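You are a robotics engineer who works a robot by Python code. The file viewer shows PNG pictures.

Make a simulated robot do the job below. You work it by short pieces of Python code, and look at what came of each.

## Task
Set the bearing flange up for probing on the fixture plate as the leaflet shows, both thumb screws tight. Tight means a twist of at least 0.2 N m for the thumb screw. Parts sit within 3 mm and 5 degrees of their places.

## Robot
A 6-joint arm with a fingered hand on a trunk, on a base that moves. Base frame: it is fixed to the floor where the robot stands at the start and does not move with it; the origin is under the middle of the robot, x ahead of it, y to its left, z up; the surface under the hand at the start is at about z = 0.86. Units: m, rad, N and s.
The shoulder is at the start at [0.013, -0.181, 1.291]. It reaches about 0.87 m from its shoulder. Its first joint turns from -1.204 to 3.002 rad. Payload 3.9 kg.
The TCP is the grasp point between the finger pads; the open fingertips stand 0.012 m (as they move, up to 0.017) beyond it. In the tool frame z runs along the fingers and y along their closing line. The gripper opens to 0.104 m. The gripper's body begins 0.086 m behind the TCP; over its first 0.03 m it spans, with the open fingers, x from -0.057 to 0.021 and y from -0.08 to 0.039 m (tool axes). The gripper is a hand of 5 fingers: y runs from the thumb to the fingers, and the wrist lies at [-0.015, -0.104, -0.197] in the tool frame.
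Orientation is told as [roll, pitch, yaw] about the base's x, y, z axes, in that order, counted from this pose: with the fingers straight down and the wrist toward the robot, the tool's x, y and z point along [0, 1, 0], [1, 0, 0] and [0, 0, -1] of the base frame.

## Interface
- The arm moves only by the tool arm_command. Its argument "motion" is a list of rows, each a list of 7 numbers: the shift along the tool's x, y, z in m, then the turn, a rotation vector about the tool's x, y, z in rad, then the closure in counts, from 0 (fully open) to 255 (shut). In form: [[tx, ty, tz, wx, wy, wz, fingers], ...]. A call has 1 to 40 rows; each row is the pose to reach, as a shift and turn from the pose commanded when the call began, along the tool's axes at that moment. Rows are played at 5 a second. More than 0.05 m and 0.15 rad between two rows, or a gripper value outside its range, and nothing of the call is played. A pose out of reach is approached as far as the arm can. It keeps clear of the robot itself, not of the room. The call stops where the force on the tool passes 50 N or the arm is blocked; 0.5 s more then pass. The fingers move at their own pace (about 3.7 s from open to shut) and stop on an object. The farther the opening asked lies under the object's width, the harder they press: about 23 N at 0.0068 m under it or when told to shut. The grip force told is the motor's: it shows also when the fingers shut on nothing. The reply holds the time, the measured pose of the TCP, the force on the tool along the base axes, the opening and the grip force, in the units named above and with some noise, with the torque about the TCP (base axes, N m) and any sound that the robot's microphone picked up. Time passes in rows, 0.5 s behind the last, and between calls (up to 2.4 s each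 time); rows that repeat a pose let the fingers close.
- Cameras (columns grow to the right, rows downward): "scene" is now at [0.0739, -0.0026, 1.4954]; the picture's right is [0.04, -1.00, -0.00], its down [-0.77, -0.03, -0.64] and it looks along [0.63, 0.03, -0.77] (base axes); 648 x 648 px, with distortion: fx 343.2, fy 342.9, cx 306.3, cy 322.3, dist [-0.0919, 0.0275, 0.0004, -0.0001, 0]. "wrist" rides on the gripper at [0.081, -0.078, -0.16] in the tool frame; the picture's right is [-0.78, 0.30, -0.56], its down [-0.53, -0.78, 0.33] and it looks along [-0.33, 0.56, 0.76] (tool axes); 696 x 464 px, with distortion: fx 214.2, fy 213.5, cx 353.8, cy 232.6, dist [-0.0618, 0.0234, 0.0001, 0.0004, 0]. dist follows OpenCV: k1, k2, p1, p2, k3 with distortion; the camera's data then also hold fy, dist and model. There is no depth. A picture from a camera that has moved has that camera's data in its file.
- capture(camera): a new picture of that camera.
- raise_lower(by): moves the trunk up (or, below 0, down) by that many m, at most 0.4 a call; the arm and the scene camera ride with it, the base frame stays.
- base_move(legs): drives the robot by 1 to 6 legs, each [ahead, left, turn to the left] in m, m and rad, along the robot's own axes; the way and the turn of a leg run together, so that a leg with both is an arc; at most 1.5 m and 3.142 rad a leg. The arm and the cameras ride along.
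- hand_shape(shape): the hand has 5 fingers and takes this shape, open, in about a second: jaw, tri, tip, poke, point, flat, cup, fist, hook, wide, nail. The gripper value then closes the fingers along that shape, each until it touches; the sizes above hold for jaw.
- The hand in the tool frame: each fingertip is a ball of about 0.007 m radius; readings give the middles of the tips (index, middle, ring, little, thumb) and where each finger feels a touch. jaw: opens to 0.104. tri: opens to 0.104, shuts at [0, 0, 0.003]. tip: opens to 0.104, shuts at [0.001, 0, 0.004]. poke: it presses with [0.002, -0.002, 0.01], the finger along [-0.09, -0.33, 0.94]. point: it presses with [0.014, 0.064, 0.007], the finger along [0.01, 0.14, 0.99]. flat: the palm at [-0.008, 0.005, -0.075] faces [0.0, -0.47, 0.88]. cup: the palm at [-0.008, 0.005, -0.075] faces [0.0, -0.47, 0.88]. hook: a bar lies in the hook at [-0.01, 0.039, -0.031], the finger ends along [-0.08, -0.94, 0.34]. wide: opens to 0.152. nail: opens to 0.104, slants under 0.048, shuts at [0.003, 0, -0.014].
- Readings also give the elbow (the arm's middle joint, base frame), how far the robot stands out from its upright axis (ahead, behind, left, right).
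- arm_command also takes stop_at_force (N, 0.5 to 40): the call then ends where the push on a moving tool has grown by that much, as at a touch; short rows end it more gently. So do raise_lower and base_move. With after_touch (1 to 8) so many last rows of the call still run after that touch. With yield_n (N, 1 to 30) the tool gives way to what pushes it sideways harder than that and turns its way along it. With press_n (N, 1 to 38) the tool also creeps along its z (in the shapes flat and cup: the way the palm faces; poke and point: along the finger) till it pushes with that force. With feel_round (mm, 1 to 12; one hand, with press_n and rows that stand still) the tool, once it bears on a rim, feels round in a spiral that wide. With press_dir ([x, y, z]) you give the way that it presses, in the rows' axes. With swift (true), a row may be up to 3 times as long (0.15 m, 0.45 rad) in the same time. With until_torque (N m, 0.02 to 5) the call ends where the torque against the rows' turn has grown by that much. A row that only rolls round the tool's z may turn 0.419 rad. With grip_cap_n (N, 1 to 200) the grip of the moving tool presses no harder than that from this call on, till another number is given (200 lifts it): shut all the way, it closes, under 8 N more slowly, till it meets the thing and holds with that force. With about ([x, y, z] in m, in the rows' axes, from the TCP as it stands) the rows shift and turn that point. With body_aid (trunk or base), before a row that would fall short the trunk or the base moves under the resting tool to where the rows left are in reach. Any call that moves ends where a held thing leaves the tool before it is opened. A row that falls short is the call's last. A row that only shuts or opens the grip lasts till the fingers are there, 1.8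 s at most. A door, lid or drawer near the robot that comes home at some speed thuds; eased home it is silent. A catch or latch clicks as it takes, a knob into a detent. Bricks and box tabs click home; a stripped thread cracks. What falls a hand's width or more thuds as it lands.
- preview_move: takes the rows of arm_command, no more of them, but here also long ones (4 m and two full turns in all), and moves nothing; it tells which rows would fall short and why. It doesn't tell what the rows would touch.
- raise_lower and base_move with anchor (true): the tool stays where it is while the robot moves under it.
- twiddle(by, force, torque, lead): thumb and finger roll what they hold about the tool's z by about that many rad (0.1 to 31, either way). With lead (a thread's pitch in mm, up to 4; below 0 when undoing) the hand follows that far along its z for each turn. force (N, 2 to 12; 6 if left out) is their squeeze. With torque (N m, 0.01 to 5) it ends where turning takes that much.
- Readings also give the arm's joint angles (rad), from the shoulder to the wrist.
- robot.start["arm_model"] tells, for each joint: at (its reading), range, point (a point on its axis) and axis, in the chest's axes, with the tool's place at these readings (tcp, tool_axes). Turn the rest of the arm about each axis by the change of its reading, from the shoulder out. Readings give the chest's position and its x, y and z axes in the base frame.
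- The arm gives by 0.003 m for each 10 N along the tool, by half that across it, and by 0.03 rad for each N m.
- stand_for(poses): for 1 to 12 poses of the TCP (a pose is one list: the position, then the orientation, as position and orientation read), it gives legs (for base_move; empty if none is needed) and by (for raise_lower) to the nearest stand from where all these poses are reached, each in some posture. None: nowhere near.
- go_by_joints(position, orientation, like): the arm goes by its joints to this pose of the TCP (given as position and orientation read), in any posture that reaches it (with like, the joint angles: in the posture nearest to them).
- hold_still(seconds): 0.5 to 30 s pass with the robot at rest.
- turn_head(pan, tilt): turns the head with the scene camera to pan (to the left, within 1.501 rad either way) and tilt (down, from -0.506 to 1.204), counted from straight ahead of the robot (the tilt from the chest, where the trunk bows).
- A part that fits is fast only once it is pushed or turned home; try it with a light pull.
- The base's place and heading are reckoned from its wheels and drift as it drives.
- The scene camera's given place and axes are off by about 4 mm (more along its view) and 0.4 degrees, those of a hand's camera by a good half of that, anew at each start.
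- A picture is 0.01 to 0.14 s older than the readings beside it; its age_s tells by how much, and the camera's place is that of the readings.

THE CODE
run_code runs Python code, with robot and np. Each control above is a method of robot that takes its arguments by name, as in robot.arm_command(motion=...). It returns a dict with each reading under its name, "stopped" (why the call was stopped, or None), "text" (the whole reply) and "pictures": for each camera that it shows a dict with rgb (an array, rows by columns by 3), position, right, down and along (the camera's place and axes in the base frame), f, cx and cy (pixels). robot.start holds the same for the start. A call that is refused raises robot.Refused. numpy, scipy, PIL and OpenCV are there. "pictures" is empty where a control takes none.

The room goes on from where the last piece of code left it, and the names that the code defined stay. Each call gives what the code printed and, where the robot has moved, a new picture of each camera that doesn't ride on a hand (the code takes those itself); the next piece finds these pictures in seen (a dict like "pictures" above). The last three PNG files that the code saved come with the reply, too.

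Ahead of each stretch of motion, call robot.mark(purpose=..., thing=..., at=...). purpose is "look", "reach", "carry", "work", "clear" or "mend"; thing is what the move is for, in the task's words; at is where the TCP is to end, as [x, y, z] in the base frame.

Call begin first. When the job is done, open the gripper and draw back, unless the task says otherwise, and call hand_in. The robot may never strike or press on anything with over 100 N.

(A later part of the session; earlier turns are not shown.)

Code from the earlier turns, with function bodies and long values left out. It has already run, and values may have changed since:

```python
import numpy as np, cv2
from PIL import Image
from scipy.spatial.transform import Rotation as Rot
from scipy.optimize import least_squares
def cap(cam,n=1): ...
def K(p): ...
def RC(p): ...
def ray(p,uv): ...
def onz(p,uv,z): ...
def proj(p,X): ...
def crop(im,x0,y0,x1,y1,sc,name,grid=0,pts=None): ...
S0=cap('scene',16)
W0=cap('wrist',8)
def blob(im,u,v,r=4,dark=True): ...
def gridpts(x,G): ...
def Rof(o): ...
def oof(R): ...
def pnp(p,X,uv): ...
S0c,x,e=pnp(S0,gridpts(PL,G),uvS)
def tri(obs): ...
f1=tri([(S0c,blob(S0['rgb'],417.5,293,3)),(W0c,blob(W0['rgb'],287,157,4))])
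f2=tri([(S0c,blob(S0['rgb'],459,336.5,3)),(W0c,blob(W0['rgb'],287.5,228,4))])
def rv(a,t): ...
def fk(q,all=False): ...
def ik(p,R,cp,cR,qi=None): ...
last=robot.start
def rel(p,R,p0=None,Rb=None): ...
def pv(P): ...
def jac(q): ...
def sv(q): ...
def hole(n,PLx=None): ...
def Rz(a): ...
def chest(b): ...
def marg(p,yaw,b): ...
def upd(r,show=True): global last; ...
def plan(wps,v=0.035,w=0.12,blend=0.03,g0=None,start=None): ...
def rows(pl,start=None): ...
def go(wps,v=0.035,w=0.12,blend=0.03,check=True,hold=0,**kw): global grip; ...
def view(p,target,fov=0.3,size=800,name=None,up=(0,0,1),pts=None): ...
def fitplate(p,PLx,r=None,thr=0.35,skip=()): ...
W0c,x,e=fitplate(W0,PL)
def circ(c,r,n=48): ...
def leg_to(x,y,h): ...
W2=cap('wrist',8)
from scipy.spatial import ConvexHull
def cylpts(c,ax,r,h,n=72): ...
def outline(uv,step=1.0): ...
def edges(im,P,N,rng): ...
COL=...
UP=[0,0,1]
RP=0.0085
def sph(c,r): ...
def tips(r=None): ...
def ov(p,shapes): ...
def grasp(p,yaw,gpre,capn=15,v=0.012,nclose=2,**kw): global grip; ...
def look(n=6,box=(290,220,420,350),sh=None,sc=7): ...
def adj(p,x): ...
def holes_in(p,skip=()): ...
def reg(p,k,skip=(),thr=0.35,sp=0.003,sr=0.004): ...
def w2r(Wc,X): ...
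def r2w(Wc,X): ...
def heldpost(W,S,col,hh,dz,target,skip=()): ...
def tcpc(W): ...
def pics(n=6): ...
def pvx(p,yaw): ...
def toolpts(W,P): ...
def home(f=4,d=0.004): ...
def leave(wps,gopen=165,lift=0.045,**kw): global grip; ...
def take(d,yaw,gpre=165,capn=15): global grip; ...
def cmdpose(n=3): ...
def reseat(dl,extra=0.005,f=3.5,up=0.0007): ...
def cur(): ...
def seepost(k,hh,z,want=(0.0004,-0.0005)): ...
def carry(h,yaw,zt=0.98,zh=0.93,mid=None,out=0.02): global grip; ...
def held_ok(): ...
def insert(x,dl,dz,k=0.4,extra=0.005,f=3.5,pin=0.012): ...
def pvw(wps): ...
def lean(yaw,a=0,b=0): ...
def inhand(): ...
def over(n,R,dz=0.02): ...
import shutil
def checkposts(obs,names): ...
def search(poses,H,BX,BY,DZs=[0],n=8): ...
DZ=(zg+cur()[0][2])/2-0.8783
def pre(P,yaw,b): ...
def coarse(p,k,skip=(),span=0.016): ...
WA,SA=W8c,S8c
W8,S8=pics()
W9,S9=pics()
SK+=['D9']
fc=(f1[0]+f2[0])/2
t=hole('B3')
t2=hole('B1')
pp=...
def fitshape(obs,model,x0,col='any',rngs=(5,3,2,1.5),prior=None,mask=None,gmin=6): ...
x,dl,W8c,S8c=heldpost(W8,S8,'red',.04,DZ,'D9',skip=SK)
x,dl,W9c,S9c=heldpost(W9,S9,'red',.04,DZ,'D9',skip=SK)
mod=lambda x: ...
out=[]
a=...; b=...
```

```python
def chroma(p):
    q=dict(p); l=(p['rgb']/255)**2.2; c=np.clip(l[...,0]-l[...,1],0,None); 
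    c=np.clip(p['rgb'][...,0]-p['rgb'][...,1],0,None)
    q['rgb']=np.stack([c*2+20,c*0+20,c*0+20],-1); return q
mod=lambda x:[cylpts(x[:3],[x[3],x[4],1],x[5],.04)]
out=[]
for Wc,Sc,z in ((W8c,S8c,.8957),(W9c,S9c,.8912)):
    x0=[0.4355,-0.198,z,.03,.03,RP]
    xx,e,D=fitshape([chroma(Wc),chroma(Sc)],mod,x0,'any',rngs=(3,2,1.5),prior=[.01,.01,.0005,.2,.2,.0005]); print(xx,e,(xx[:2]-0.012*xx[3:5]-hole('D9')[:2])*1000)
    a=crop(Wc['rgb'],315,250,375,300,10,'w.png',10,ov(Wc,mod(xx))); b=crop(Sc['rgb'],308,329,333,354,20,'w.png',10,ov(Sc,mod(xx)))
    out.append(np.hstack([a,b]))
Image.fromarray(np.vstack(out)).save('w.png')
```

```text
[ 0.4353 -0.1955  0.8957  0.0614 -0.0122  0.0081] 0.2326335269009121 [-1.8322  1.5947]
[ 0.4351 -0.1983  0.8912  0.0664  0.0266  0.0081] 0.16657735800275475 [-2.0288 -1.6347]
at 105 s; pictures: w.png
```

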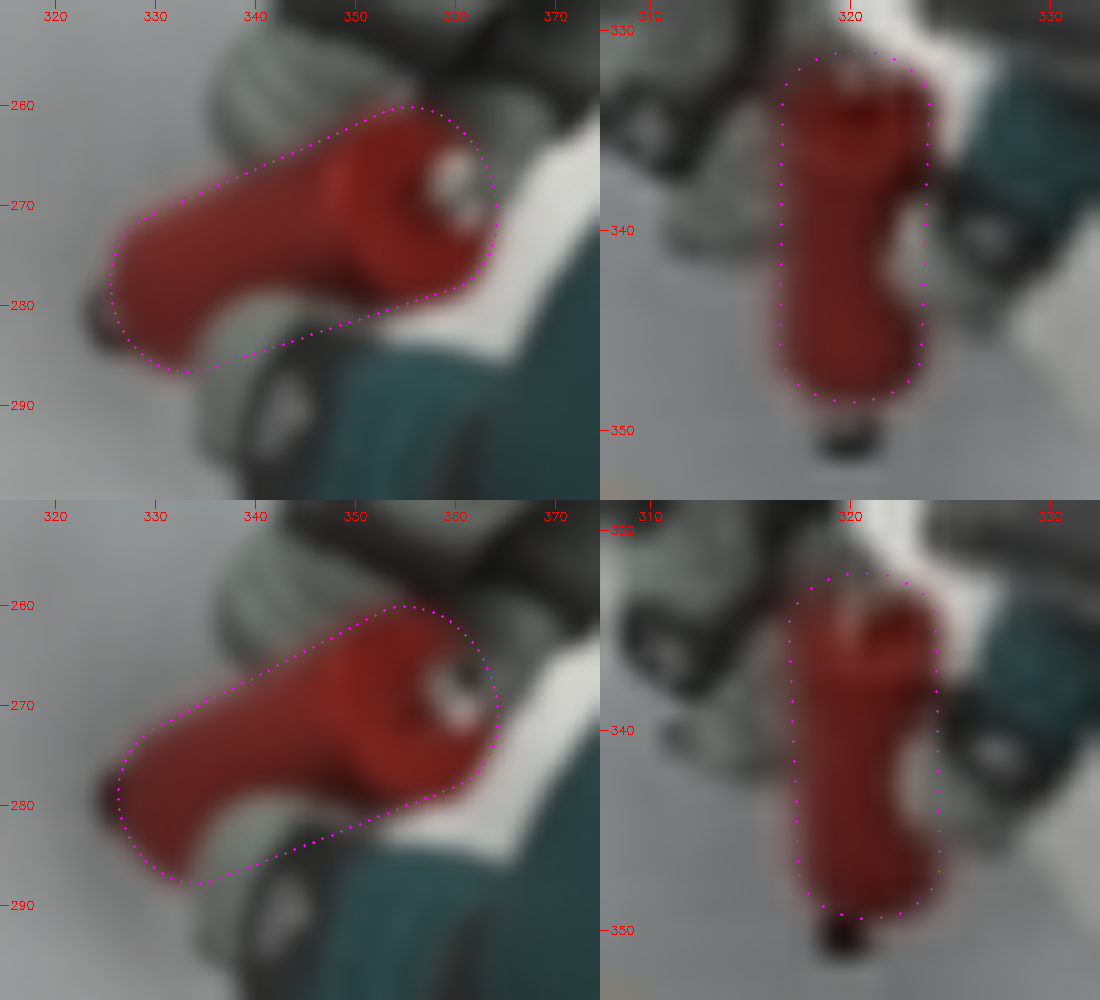

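```python
def reseat(dl,tilt,dz,extra=0.005,f=3.5,up=0.001):
    p,R=cur(); a=np.r_[tilt,1.]; Q=Rot.from_rotvec(np.cross(a/np.linalg.norm(a),UP)).as_matrix()
    c=R@[0.0,-0.001,dz]; l=c-Q@c+[dl[0],dl[1],0]
    pl=[(p+l*0.2+[0,0,up],R,255),(p+l+[0,0,up],Q@R,255),(p+l+[0,0,up*0.7],Q@R,255)]
    pl+=plan([(p+l+[0,0,dl[2]-extra],Q@R,255)],v=0.004,start=pl[-1][:2])
    return upd(robot.arm_command(motion=rows(pl),stop_at_force=f))
robot.mark(purpose='work',thing='second red post',at=[0.439,-0.204,0.907])
reseat(np.array([0.0018,0.0016,-0.0127]),[0.04,0.016],DZ+0.012)
W9,S9=pics(); x,dl,W9c,S9c=heldpost(W9,S9,'red',.04,DZ,'D9',skip=SK); print(dl,cur()[0])
```

```text
time: 107.3 | position: [0.4371, -0.2047, 0.9073] | orientation: [0.006, -0.04, 0.249] | wrist_force: [0.1, 0.0, 0.9] | moment: [-0.01, 0.04, 0.02] | grip_width: 0.0084 | grip_force: 12.4 | fingertips: [[0.0089, 0.0084, 0.0045], [-0.0093, 0.0088, 0.0031], [-0.0251, -0.004, -0.0665], [-0.037, -0.0063, -0.07], [-0.0008, -0.0152, 0.0033]] | touch: [[0.0058, 0.0055, 0.0031], [-0.006, 0.005, 0.003], -, -, [-0.0007, -0.01, 0.0036]] | joint angles: [-0.012, 0.744, 0.0, 1.953, 0.764, -1.14, 0.017] | joints allow a turn about the tool's z of: [2.094, -1.396] | robot x, y, heading: [-0.0154, 0.1653, -0.002] | chest position: [-0.0413, 0.1583, 1.2902] | stopped in row 10: the force on the tool changed by as much as was asked; the commanded pose now lies on the row's line, as far along as the tool got
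 reg W 32 [-0.0007  0.0077  0.0013 -0.0005  0.0006  0.0037] 0.126
 reg S 35 [-0.0054  0.0056  0.0001 -0.0047  0.0041  0.0018] 0.091
post [ 0.4363 -0.197   0.8789  0.0031  0.0028] err 0.22 [74, 39]
pin-hole mm [-0.1 -0.1] foot over plate 0.4 in tool [-0.3 -3.2 29.5]
[ 0.0001  0.0001 -0.0004] [ 0.4384 -0.2043  0.907 ]
at 107 s; pictures: scene, w.png
```

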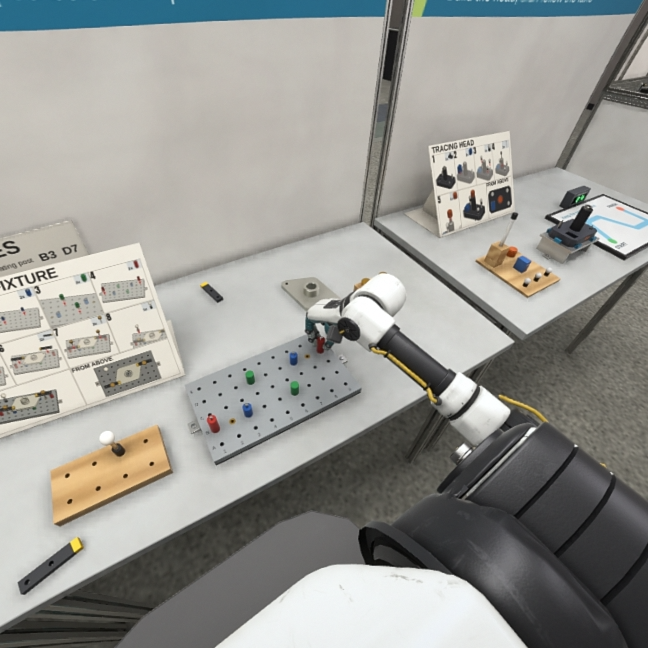

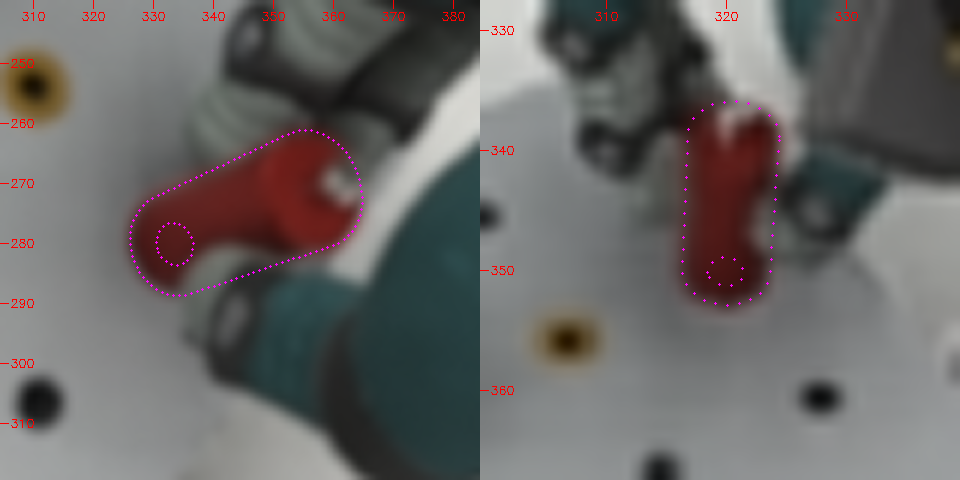

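```python
p,R=cur(); OFF=np.array([0.0005,-0.0085,0]); F=w2r(W9c,[fc[0],fc[1],0.887]); C=hole('C5')+OFF; print(F)
P=[]
for yaw in [-0.5,-0.4,-0.3,-0.2,-0.1]:
    a=0.498-yaw; v=0.07826*np.array([np.sin(a),np.cos(a),0]); P+=[v+[0,0,.015],-v+[0,0,.015]]
    print(yaw,pvx(F,yaw),pvx(C+[0,0,.055],yaw+1.45),pvw([(p+[0,0,.06],R),([F[0],F[1],.94],yaw),(F,yaw),([F[0],F[1],.97],yaw),([.5,-.2,.975],yaw+.7),([C[0],C[1],.975],yaw+1.45),([C[0],C[1],.925],yaw+1.45)]))
crop(W9['rgb'],230,170,470,400,4,'w.png',10,proj(W9,toolpts(W9,P)))
```

```text
[ 0.6221 -0.31    0.8858]
-0.5 (array([ 0.84,  0.35,  0.71,  0.05, -0.94,  0.3 ]), np.float64(0.0), np.float64(-0.058)) (array([ 0.18,  0.42,  2.06,  0.92, -1.66, -0.57]), np.float64(0.0), np.float64(-0.088)) ok
-0.4 (array([ 0.84,  0.36,  0.72,  0.15, -0.94,  0.16]), np.float64(0.0), np.float64(-0.057)) (array([ 0.21,  0.43,  2.03,  0.98, -1.69, -0.65]), np.float64(0.0), np.float64(-0.091)) ok
-0.3 (array([ 0.85,  0.38,  0.71,  0.24, -0.94,  0.02]), np.float64(0.0), np.float64(-0.054)) (array([ 0.24,  0.43,  1.99,  1.03, -1.74, -0.74]), np.float64(0.0), np.float64(-0.094)) ok
-0.2 (array([ 0.87,  0.4 ,  0.69,  0.34, -0.94, -0.13]), np.float64(0.0), np.float64(-0.048)) (array([ 0.27,  0.43,  1.96,  1.07, -1.78, -0.82]), np.float64(0.0), np.float64(-0.097)) ok
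-0.1 (array([ 0.9 ,  0.42,  0.64,  0.43, -0.94, -0.29]), np.float64(0.0), np.float64(-0.041)) (array([ 0.3 ,  0.42,  1.92,  1.11, -1.84, -0.91]), np.float64(0.0), np.float64(-0.1)) ok
at 107 s; pictures: scene, w.png
```

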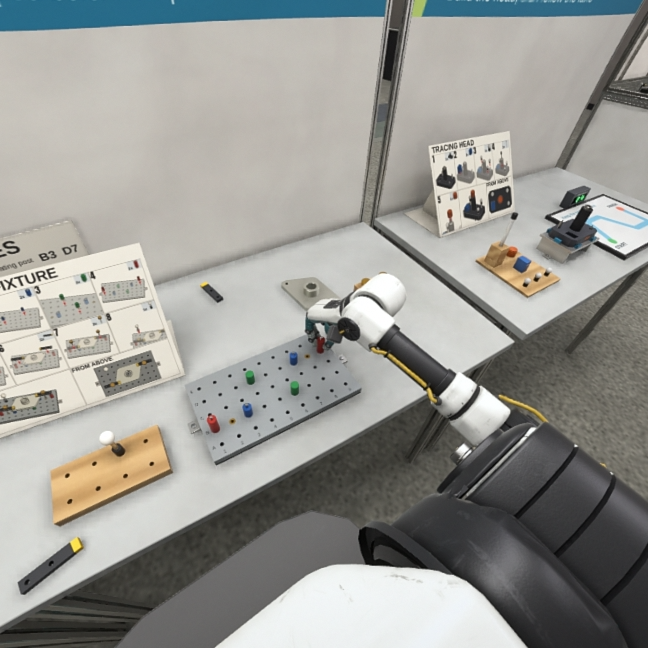

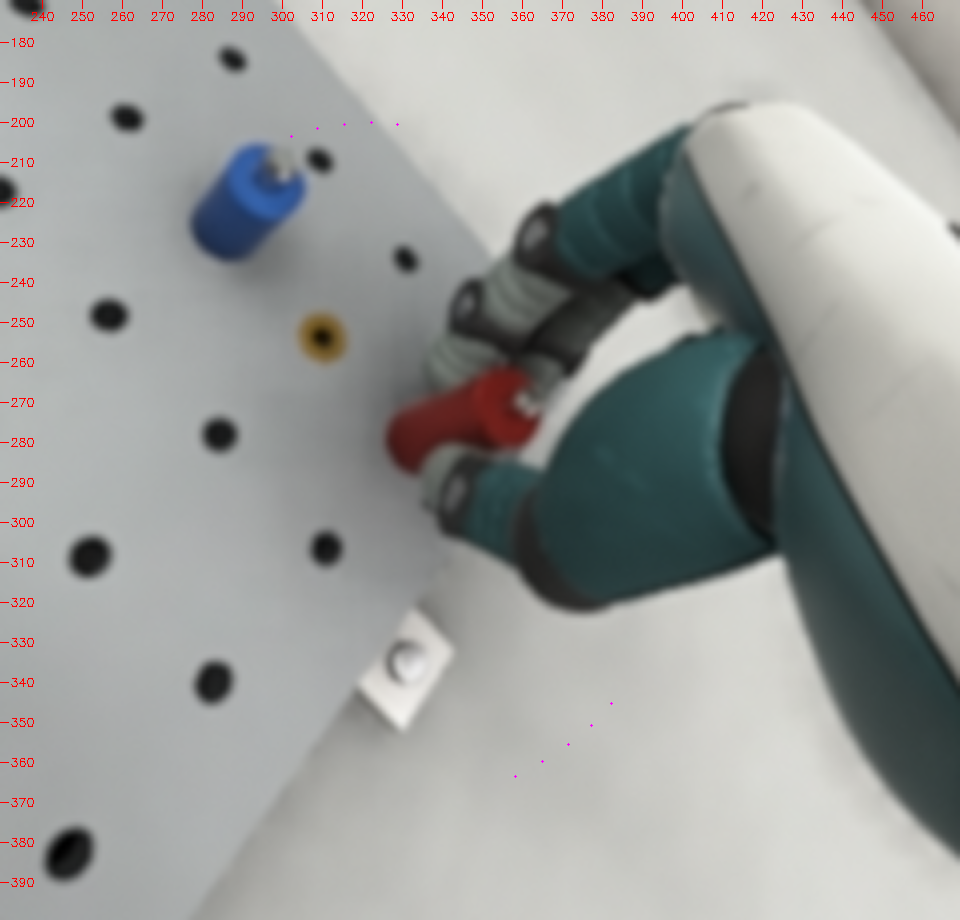

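```python
robot.mark(purpose='reach',thing='bearing flange',at=[F[0],F[1],0.887])
leave([([F[0],F[1],0.95],-0.5,105),([F[0],F[1],0.918],-0.5,105)],lift=0.05,blend=0.025)
W,S=pics(); p,R=cur(); pa=(tcpc(W)[0]+last['position'])*0.4+0.2*p; Wa=adj(W,np.r_[pa-tcpc(W)[0],0,0,0])
Hs=[];uvs=[]
for f in (f1,f2):
    u=proj(Wa,f[0]+OFF)[0]; v=blob(W['rgb'],*u,r=7); uvs.append(v); Hs.append(onz(Wa,v,0.8718))
print(Hs,np.linalg.norm(Hs[0]-Hs[1]),(Hs[0]+Hs[1])/2,np.arctan2(*(Hs[0]-Hs[1])[[1,0]]),'lag',pa-p)
Fc=(Hs[0]+Hs[1])/2
crop(W['rgb'],240,180,440,380,5,'w.png',10,np.r_[uvs,proj(Wa,circ(Fc+[0,0,.022],.02))])
WF0=Wa
```

```text
time: 111.4 | position: [0.6224, -0.3102, 0.9172] | orientation: [-0.002, 0.0, -0.503] | wrist_force: [-0.7, 0.1, 0.0] | moment: [0.0, 0.01, 0.07] | grip_width: 0.0609 | grip_force: 0.0 | fingertips: [[0.0093, 0.0379, 0.0036], [-0.0085, 0.0368, 0.0038], [-0.0252, -0.0087, -0.0563], [-0.0353, -0.0077, -0.0618], [0.0004, -0.0393, 0.0033]] | joint angles: [0.813, 0.358, 0.0, 0.867, 0.059, -1.075, 0.307] | joints allow a turn about the tool's z of: [0.698, -0.698] | robot x, y, heading: [-0.0154, 0.1653, -0.002] | chest position: [-0.0387, 0.1592, 1.2906]
[array([ 0.6915, -0.2717,  0.8718]), array([ 0.5633, -0.3531,  0.8718])] 0.15187006290247818 [ 0.6274 -0.3124  0.8718] 0.5655109227668541 lag [ 0.0004  0.0004 -0.0009]
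at 111 s; pictures: scene, w.png
```

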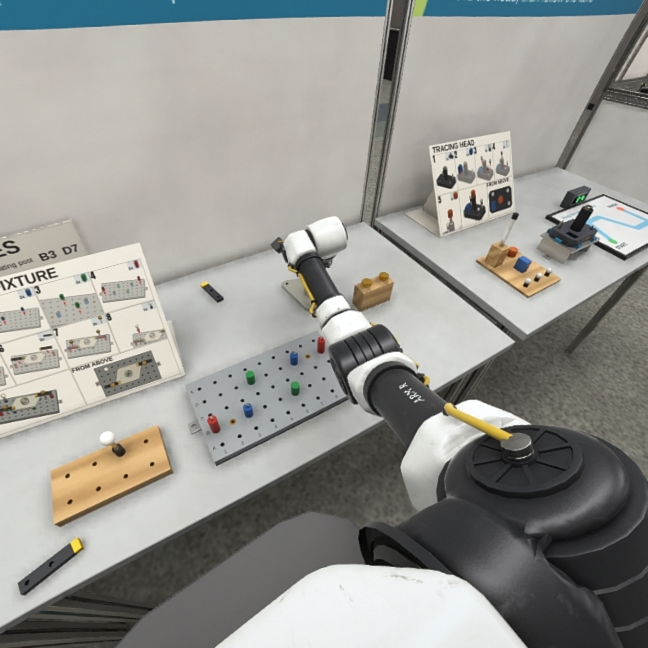

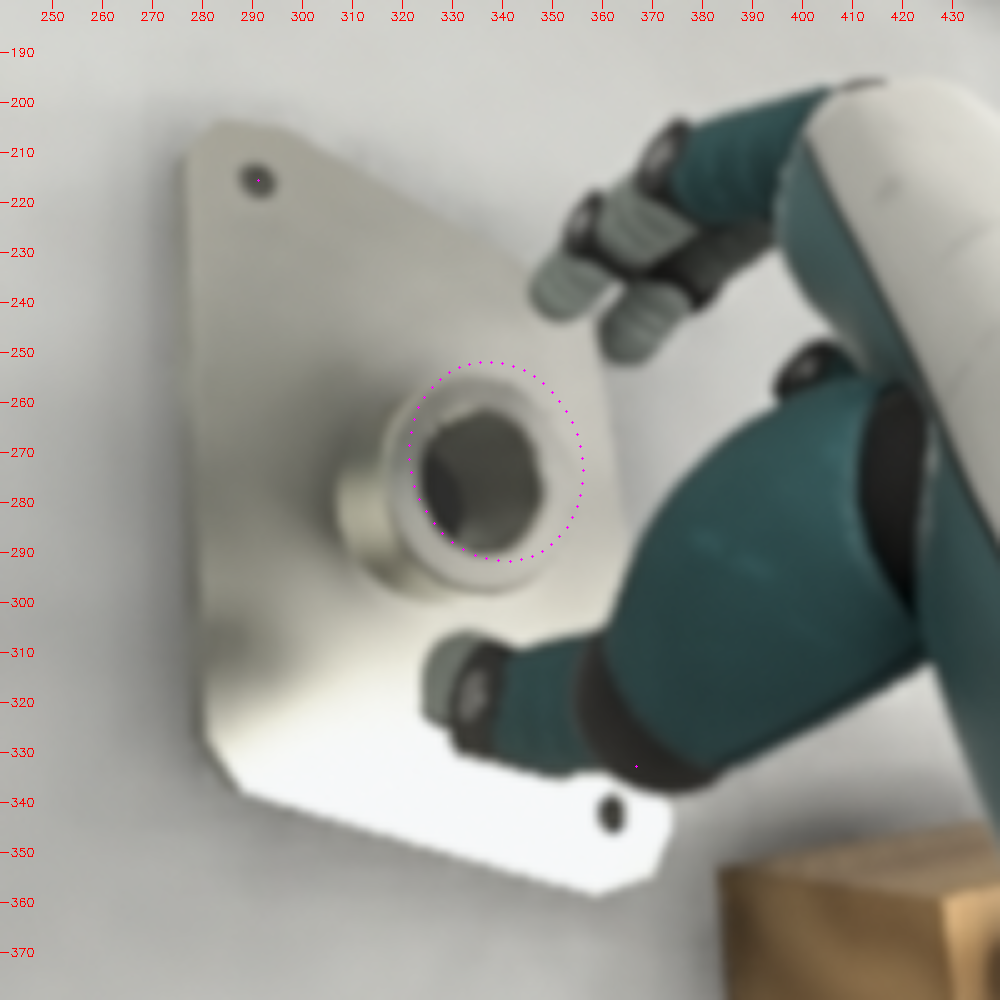

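```python
uvs[1]=blob(W['rgb'],362,342.3,r=5)
for z in (0.870,0.8718,0.873):
    Hs=onz(Wa,uvs,z); print(z,Hs.mean(0),np.linalg.norm(Hs[0]-Hs[1]),np.arctan2(*(Hs[0]-Hs[1])[[1,0]]))
Hs=onz(Wa,uvs,0.8715); Fc=Hs.mean(0); print('boss',onz(Wa,(335.7,275.8),0.8935))
assert np.hypot(*(Fc-F)[:2])<0.004
crop(W['rgb'],290,230,390,330,6,'w0.png',10,np.r_[uvs,proj(Wa,circ(Fc+[0,0,.022],.021))])
d=np.r_[Fc[:2],0.8865]-p-R@[0.0003,-0.0008,0]
zg=take(d,-0.5,gpre=105,capn=25)
W,S=pics(); WF1=W; crop(W['rgb'],240,180,440,380,4,'w.png',10)
```

```text
0.87 [ 0.6236 -0.3095  0.87  ] 0.1563033698359744 0.49517029975286997
0.8718 [ 0.6234 -0.3085  0.8718] 0.15494140273305645 0.4951702997528703
0.873 [ 0.6232 -0.3079  0.873 ] 0.15403342466444458 0.4951702997528699
boss [ 0.623  -0.3076  0.8935]
time: 114.7 | position: [0.6243, -0.3097, 0.8856] | orientation: [-0.002, -0.002, -0.505] | wrist_force: [1.3, 0.6, -0.2] | mean force: [-0.02, 0.17, 0.03] | moment: [-0.02, -0.03, -0.03] | grip_width: 0.0328 | grip_force: 21.0 | fingertips: [[0.0089, 0.0233, 0.004], [-0.0096, 0.0246, 0.0042], [-0.0236, -0.0071, -0.0618], [-0.0359, -0.0074, -0.067], [0.0011, -0.027, 0.0027]] | touch: [[0.0082, 0.0208, 0.0046], [-0.0081, 0.02, 0.0039], -, -, [0.0006, -0.0221, 0.0033]] | joint angles: [0.824, 0.342, 0.0, 0.747, 0.042, -0.963, 0.312] | joints allow a turn about the tool's z of: [0.524, -0.524] | robot x, y, heading: [-0.0154, 0.1653, -0.002] | chest position: [-0.0386, 0.1593, 1.2906]
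at 115 s; pictures: scene, w0.png, w.png
```

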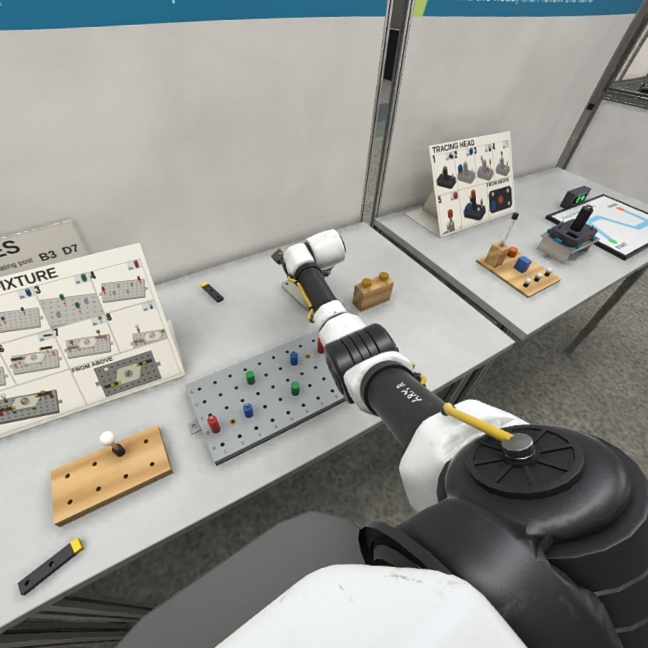

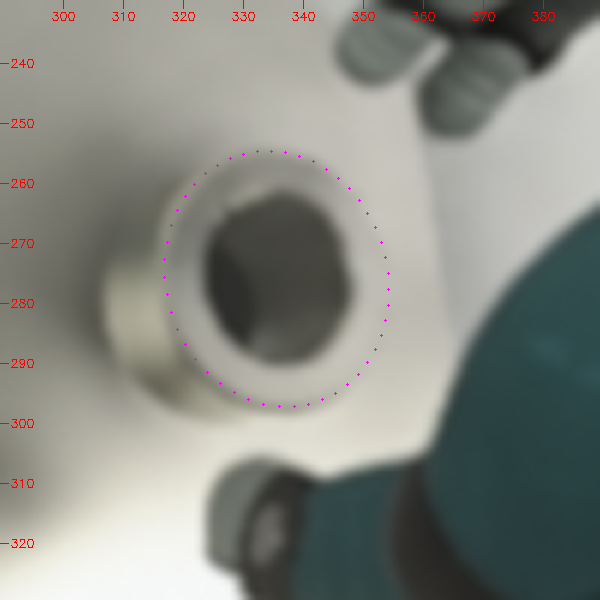

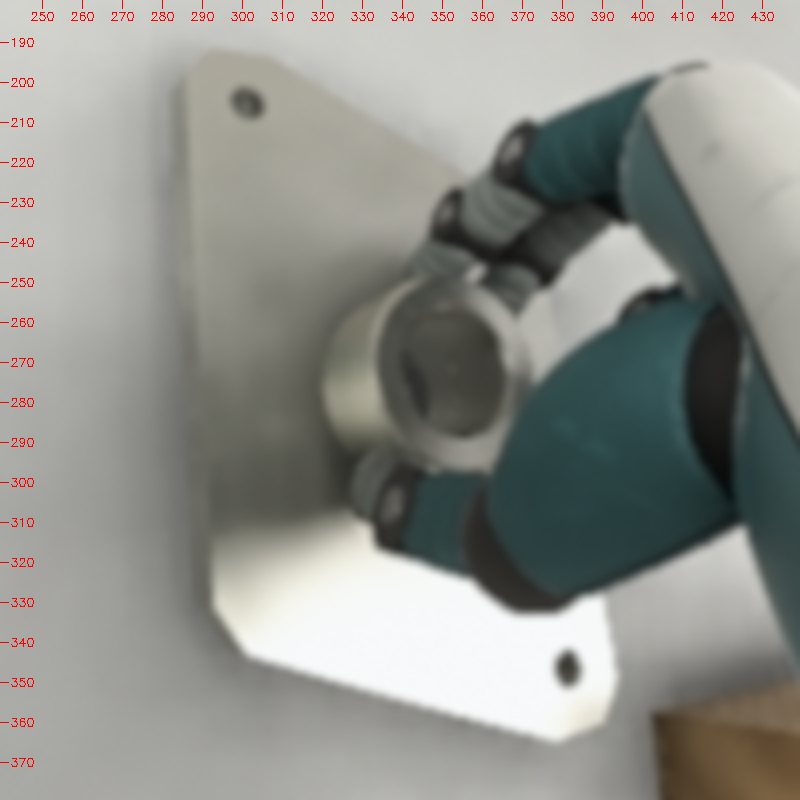

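```python
LH=0.035*np.hypot(4,2)
uF=np.array([blob(WF1['rgb'],301.5,205.2,7),blob(WF1['rgb'],381.3,346.5,7)])
def flange_by_scale(p,uv):
    a=onz(p,uv,p['position'][2]-0.17); s=LH/np.linalg.norm(a[0]-a[1]); return p['position']+(a-p['position'])*s
Hs=flange_by_scale(WF1,uF); pt,Rt=tcpc(WF1); HT=(Hs-pt)@Rt; print(uF,Hs,HT)
ang=np.arctan2(*(Hs[0]-Hs[1])[[1,0]]); tg=hole('B3')-hole('D7'); dyaw=np.arctan2(tg[1],tg[0])-0.003-ang; print(dyaw)
p,R=cur(); Q=Rz(dyaw)@R; h=hole('C5')+OFF-Q@HT.mean(0)*[1,1,0]
robot.mark(purpose='carry',thing='bearing flange',at=[h[0],h[1],0.933])
pl=[(p+[0,0,a],R,255) for a in (0.002,0.007,0.015)]
pl+=plan([([p[0],p[1],0.965],R,255),([0.57,-0.25,0.98],Rz(0.3)@R,255),([h[0],h[1],0.98],Q,255),([h[0],h[1],0.957],Q,255)],v=0.028,w=0.11,start=pl[-1][:2],blend=0.025)
e=pl.pop(); pl+=[(e[0]-[0,0,a],e[1],255) for a in (0.001,0.005,0.008)]
rw=rows(pl); tx=robot.preview_move(motion=rw)['text']; assert tx.startswith('every'),tx
upd(robot.arm_command(motion=rw))
W,S=pics(); Wc=reg(W,'W',SK); Sc=reg(S,'S',SK)
a=crop(W['rgb'],200,130,480,430,3,'w.png',20,Wc['uv'])
u,v=proj(Sc,hole('C5')+[0,0,.04])[0].astype(int); crop(S['rgb'],u-75,v-60,u+75,v+60,7,'s.png',10,Sc['uv'])
```

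```text
[[301.6486 205.3095]
 [381.4983 346.6757]] [[ 0.6931 -0.273   0.8708]
 [ 0.5553 -0.3472  0.8708]] [[ 0.0652  0.0413  0.0165]
 [-0.0663 -0.0436  0.0164]]
1.4513192289725085
time: 119.9 | position: [0.414, -0.0618, 0.9489] | orientation: [0.007, -0.002, 0.948] | wrist_force: [-0.4, 0.2, -3.7] | moment: [0.0, -0.01, 0.0] | grip_width: 0.0316 | grip_force: 22.9 | fingertips: [[0.0089, 0.0233, 0.004], [-0.0096, 0.0246, 0.0042], [-0.0257, -0.0044, -0.0657], [-0.0374, -0.0046, -0.0695], [0.0, -0.0266, 0.0029]] | touch: [[0.0079, 0.0203, 0.0038], [-0.0082, 0.0205, 0.0046], -, -, [-0.0013, -0.0214, 0.0031]] | joint angles: [0.206, 0.424, 0.0, 2.094, 0.932, -1.696, -0.525] | joints allow a turn about the tool's z of: [0.873, -0.524] | robot x, y, heading: [-0.0154, 0.1653, -0.002] | chest position: [-0.0398, 0.1599, 1.2907]
 reg W 21 [-0.0014  0.0081  0.0002  0.     -0.0055  0.0028] 0.109
 reg S 23 [-0.0052  0.0056  0.0005 -0.0047  0.0045  0.0018] 0.087
at 120 s; pictures: scene, w.png, s.png
```

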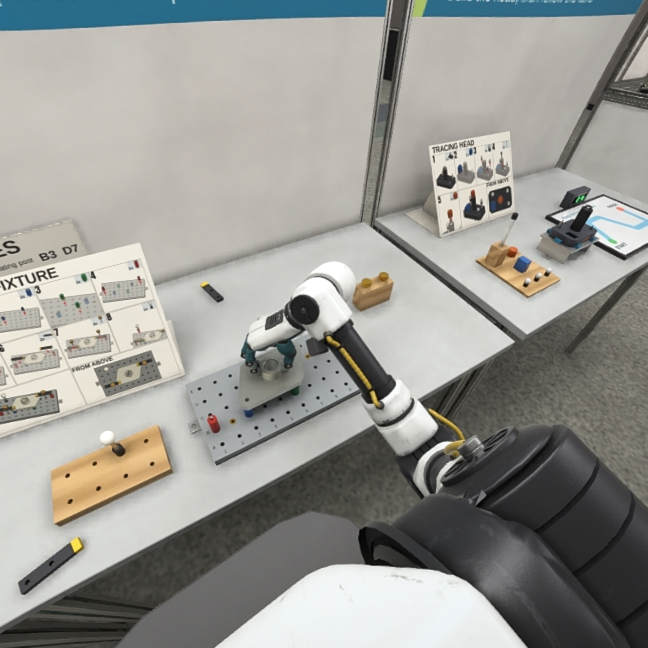

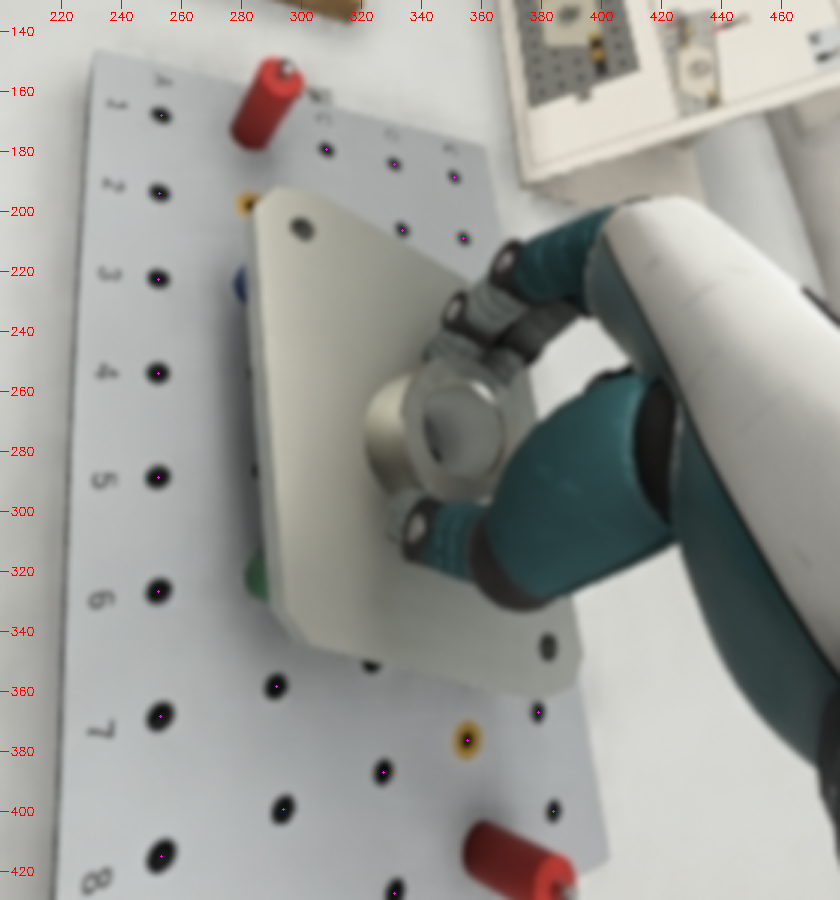

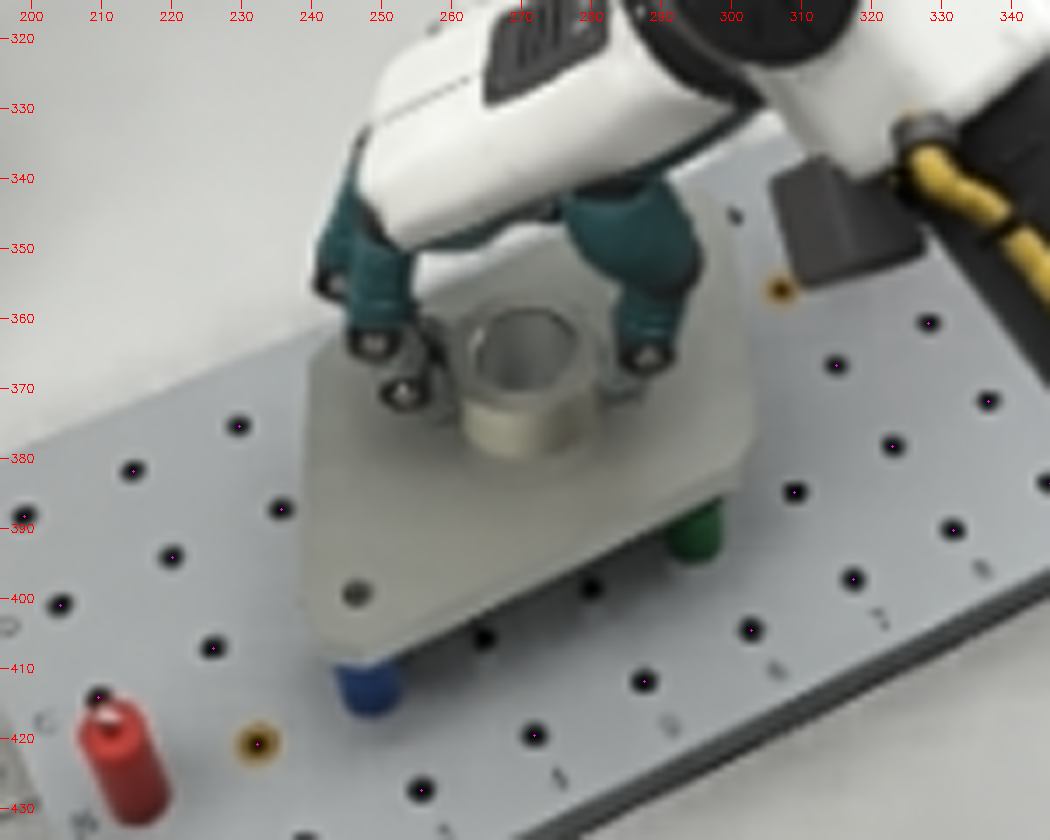

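```python
c0=Hs.mean(0); Rf0=Rz(ang)
V=np.array([(213,607),(247,657),(556,741),(603,722),(619,676)])/4+[240-.375,180-.375]
V=(onz(WF1,V,c0[2])-c0)@Rf0; print(V)
V2=np.array([(190,80),(212,49),(270,59)])/4+[240-.375,180-.375]; print((onz(WF1,V2,c0[2])-c0)@Rf0)
def flange(c,R,V,th=0.012):
    P=np.r_[V,-V]; return np.r_[P,P-[0,0,th]]@R.T+c
H0=flange_by_scale(WF0,uvs); WF0b=adj(WF0,np.r_[c0-H0.mean(0),0,0,0])
xv,e,D=fitshape([WF1,WF0b],lambda x:[flange(c0,Rf0,np.c_[x.reshape(5,2),np.zeros(5)])],V[:,:2].ravel(),'any',rngs=(2,1.5),prior=[.002]*10,gmin=3); V=np.c_[xv.reshape(5,2),np.zeros(5)]; print(V,e)
def fitmulti(items,x0,prior,rngs=(3,2,1.5,1.2),gmin=3):
    """items: (picture, model(x)->convex point set, weight, mask or None); no mutual hiding"""
    x=np.array(x0,float)
    for rng in rngs:
        D=[]
        for p,m,wt,mk in items:
            P,N=outline(proj(p,m(x)),0.7); t,g,ci,co=edges(p['rgb'],P,N,rng); ok=g>gmin
            if mk is not None: ok&=mk(P,ci,co)
            if ok.any(): D.append((p,m,wt,(P+N*t[:,None])[ok],N[ok]))
        f=lambda x:np.concatenate([(proj(p,m(x))@N.T).max(0)-(E*N).sum(1) for p,m,wt,E,N in D])
        w0=np.concatenate([np.full(len(d[3]),d[2]) for d in D])
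        for it in range(8):
            r=f(x); J=np.array([(f(x+1e-5*e)-f(x-1e-5*e))/2e-5 for e in np.eye(len(x))]).T
            w=w0/np.sqrt(1+(r/max(0.35,rng/(it+1)))**2)/np.sqrt(1+(r/max(1.0,rng))**4)
            x=x+np.linalg.lstsq(np.r_[J*w[:,None],np.diag(1/np.array(prior))],np.r_[-r*w,-(x-np.array(x0))/np.array(prior)],rcond=None)[0]
    return x,np.median(np.abs(f(x))),D
TA=np.arctan2(tg[1],tg[0])
def fitflange(Wc,Sc,W):
    pt,Rt=tcpc(W); Hh=np.array([r2w(Wc,pt+Rt@a) for a in HT]); c=Hh.mean(0); a0=np.arctan2(*(Hh[0]-Hh[1])[[1,0]])
    RR=lambda x:Rot.from_rotvec([x[3],x[4],0]).as_matrix()@Rz(x[5])
    body=lambda x:flange(x[:3],RR(x),V)
    hl=lambda s:(lambda x:circ([s*LH/2,0,0],x[6],24)@RR(x).T+x[:3])
    dk=lambda P,ci,co:ci.mean(1)<co.mean(1)
    it=[(Wc,body,0.6,None),(Sc,body,0.6,None),(Wc,hl(1),2,dk),(Wc,hl(-1),2,dk),(Sc,hl(1),2,dk)]
    x,e,D=fitmulti(it,np.r_[c,0,0,a0,0.0037],[.01,.01,.002,.1,.1,.1,.0005])
    Hh=np.array([[s*LH/2,0,-0.012] for s in (1,-1)])@RR(x).T+x[:3]
    print('flange',x,round(e,2),'dyaw',TA-x[5]); print('hole bottoms - post tops mm',((Hh-[hole('B3'),hole('D7')]-[0,0,.028])*1000).round(1))
    sh=[body(x),hl(1)(x),hl(-1)(x),circ([0,0,.022],.021)@RR(x).T+x[:3]]
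    a=crop(W['rgb'],265,180,410,375,4,'w.png',20,ov(Wc,sh))
    u,v=proj(Sc,x[:3])[0].astype(int); b=crop(Sc['rgb'],u-39,v-39,u+39,v+39,10,'w.png',10,ov(Sc,sh))
    Image.fromarray(np.hstack([a,b])).save('w.png'); return x,RR(x)
xf,Rf=fitflange(Wc,Sc,W); print(cur()[0],tcpc(W)[0],last['position'])
```

```text
[[-0.0139  0.0629  0.    ]
 [-0.0257  0.062   0.    ]
 [-0.0878  0.0125  0.    ]
 [-0.0945 -0.0011  0.    ]
 [-0.0903 -0.0119  0.    ]]
[[ 0.088   0.0109  0.    ]
 [ 0.0938  0.0015  0.    ]
 [ 0.0871 -0.0118  0.    ]]
[[-0.0133  0.0629  0.    ]
 [-0.0257  0.062   0.    ]
 [-0.0881  0.012   0.    ]
 [-0.0945 -0.0011  0.    ]
 [-0.0902 -0.0118  0.    ]] 0.24313623411578789
flange [ 0.4137 -0.0551  0.9322  0.003   0.016   1.9713  0.0038] 0.21 dyaw -0.022897379978872312
hole bottoms - post tops mm [[-1.6 -1.3 14.4]
 [ 1.7  0.1 13. ]]
[ 0.4143 -0.0619  0.9493] [ 0.4141 -0.0623  0.9484] [0.414, -0.0618, 0.9489]
at 120 s; pictures: scene, w.png
```

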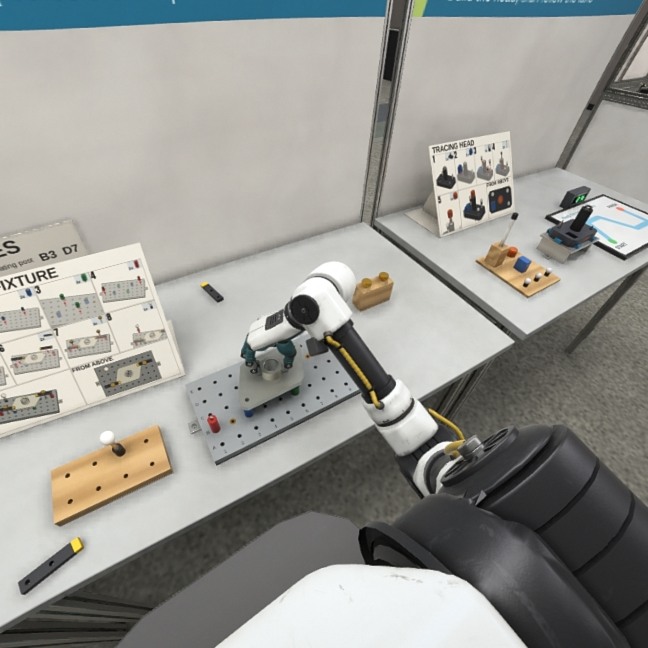

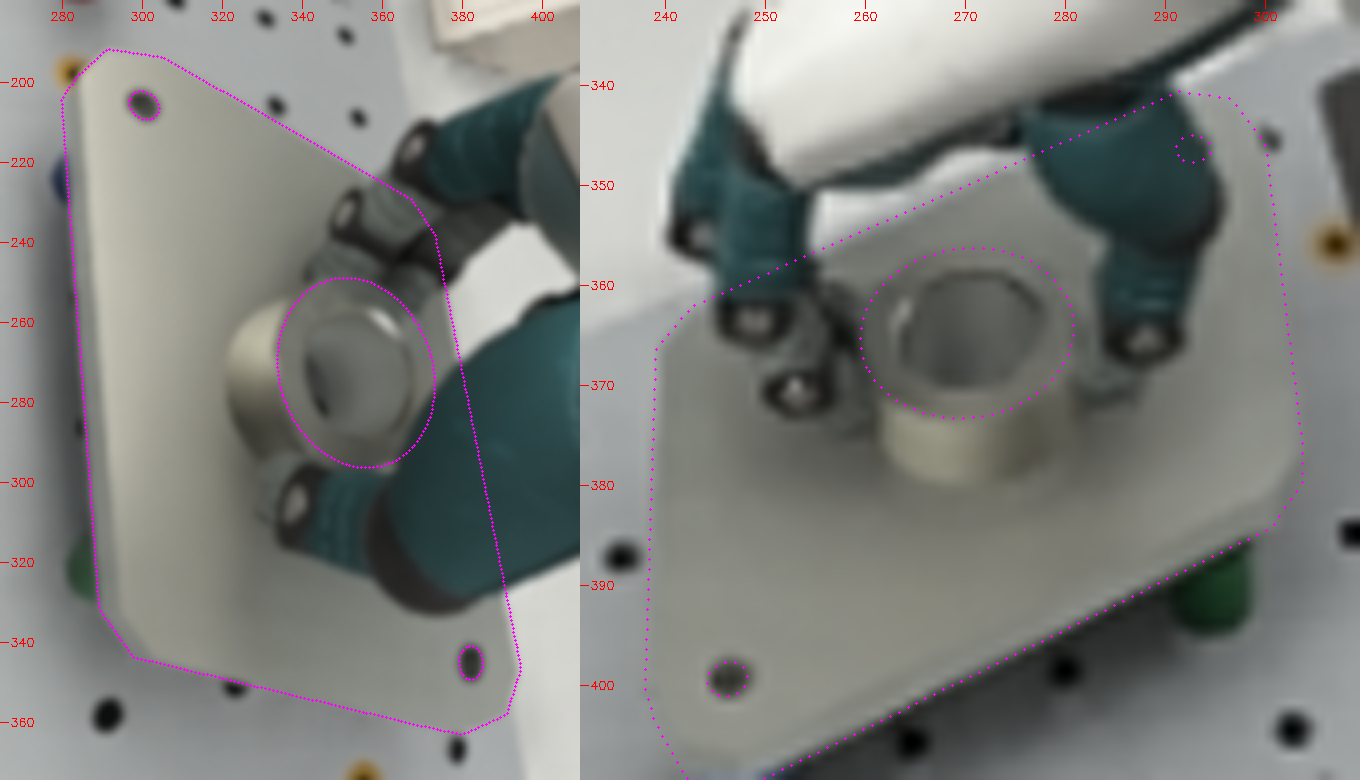

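```python
def setdown(Wc,c,Q,tgt,clear,extra=0.004,f=5.5,v=0.003):
    """c: a point of the held part (plate frame) that is to come to tgt after the turn Q"""
    p,R=cur(); arm=w2r(Wc,c)-tcpc(Wc['raw'])[0]; dl=np.array(tgt)-c; s=arm-Q@arm
    l=s+[dl[0],dl[1],0]; z1=min(dl[2]+clear,0); Qh=Rot.from_rotvec(0.7*Rot.from_matrix(Q).as_rotvec()).as_matrix()
    pl=[(p+l*0.7+[0,0,z1*0.4],Qh@R,255),(p+l+[0,0,z1*0.8],Q@R,255),(p+l+[0,0,z1],Q@R,255)]
    pl+=plan([(p+s+dl+[0,0,-extra],Q@R,255)],v=v,start=pl[-1][:2])
    return upd(robot.arm_command(motion=rows(pl),stop_at_force=f))
setdown(Wc,xf[:3]+Rf@[0,0,-.012],Rz(TA)@Rf.T,hole('C5')+[0,0,.028],0.0105)
W,S=pics(); Wc=reg(W,'W',SK); Sc=reg(S,'S',SK); xf,Rf=fitflange(Wc,Sc,W)
```

```text
time: 122.1 | position: [0.4126, -0.0615, 0.9342] | orientation: [-0.013, -0.006, 0.931] | wrist_force: [0.9, -0.3, -1.8] | moment: [0.02, -0.01, 0.06] | grip_width: 0.0323 | grip_force: 23.5 | fingertips: [[0.0089, 0.0233, 0.004], [-0.0096, 0.0246, 0.0042], [-0.0257, -0.0044, -0.0657], [-0.0374, -0.0046, -0.0695], [0.0008, -0.0267, 0.0035]] | touch: [[0.0066, 0.0199, 0.0036], [-0.0083, 0.0206, 0.0041], -, -, [-0.0011, -0.022, 0.0022]] | joint angles: [0.166, 0.403, 0.0, 2.093, 0.881, -1.653, -0.55] | joints allow a turn about the tool's z of: [0.873, -0.698] | robot x, y, heading: [-0.0154, 0.1653, -0.002] | chest position: [-0.0401, 0.16, 1.2907]
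 reg W 21 [-0.0008  0.0091 -0.0001 -0.0009 -0.0066  0.0033] 0.138
 reg S 19 [-0.0057  0.0065  0.0001 -0.0058  0.0038  0.0016] 0.093
flange [ 0.4129 -0.0546  0.9181 -0.005   0.0021  1.9418  0.004 ] 0.21 dyaw 0.006603076677954123
hole bottoms - post tops mm [[-0.1  0.  -0.7]
 [-1.1 -0.3 -0.1]]
at 122 s; pictures: scene, w.png
```

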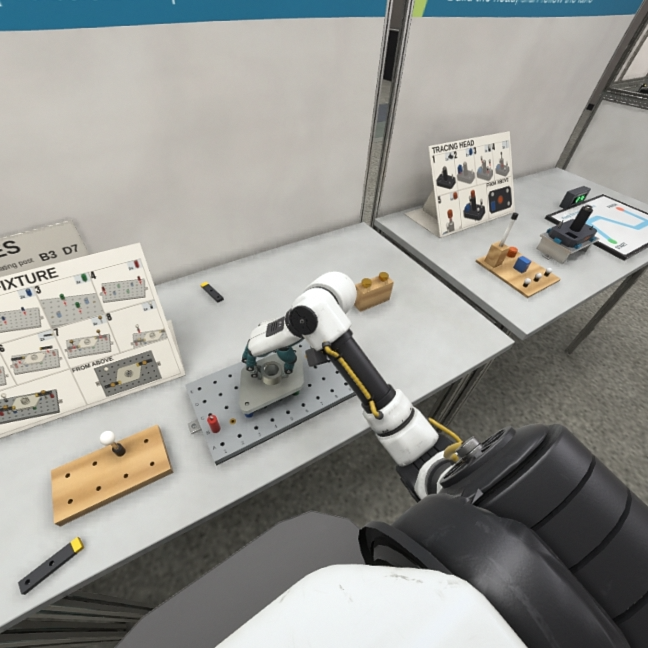

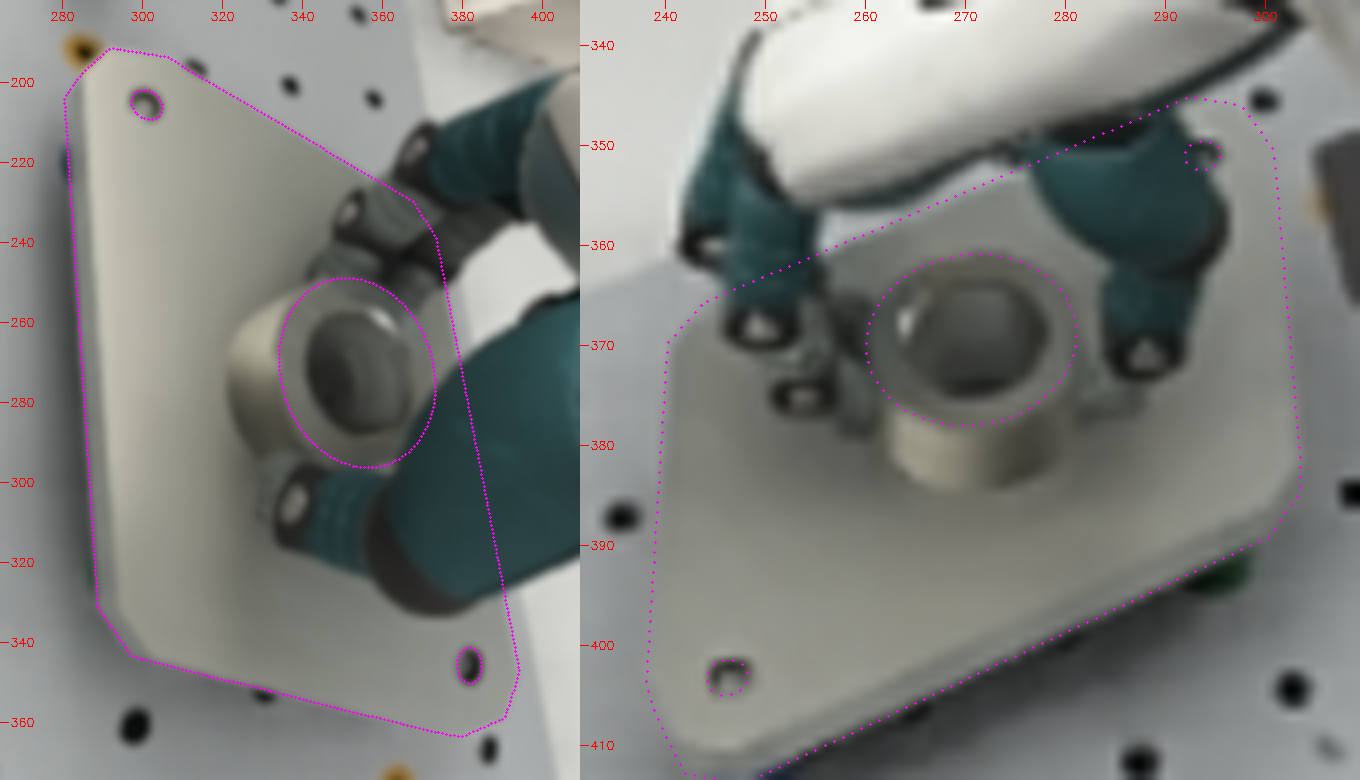

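```python
W2c=adj(W2,np.array([0.0,0.0083,0,0,0,0]))
a=crop(W2['rgb'],190,245,255,330,9,'a.png',10)
b=crop(Sc['rgb'],10,520,95,605,9,'a.png',10)
Image.fromarray(np.hstack([a,b])).save('a.png')
a=crop(WA['rgb'],342,112,382,152,16,'b.png',10)
b=crop(Sc['rgb'],192,272,232,312,16,'b.png',10)
Image.fromarray(np.hstack([a,b])).save('b.png')
view(S0c,onz(S0c,(228,307),0.9),0.1,700,'c.png')
SB=Sc
```

```text
at 122 s; pictures: a.png, b.png, c.png
```

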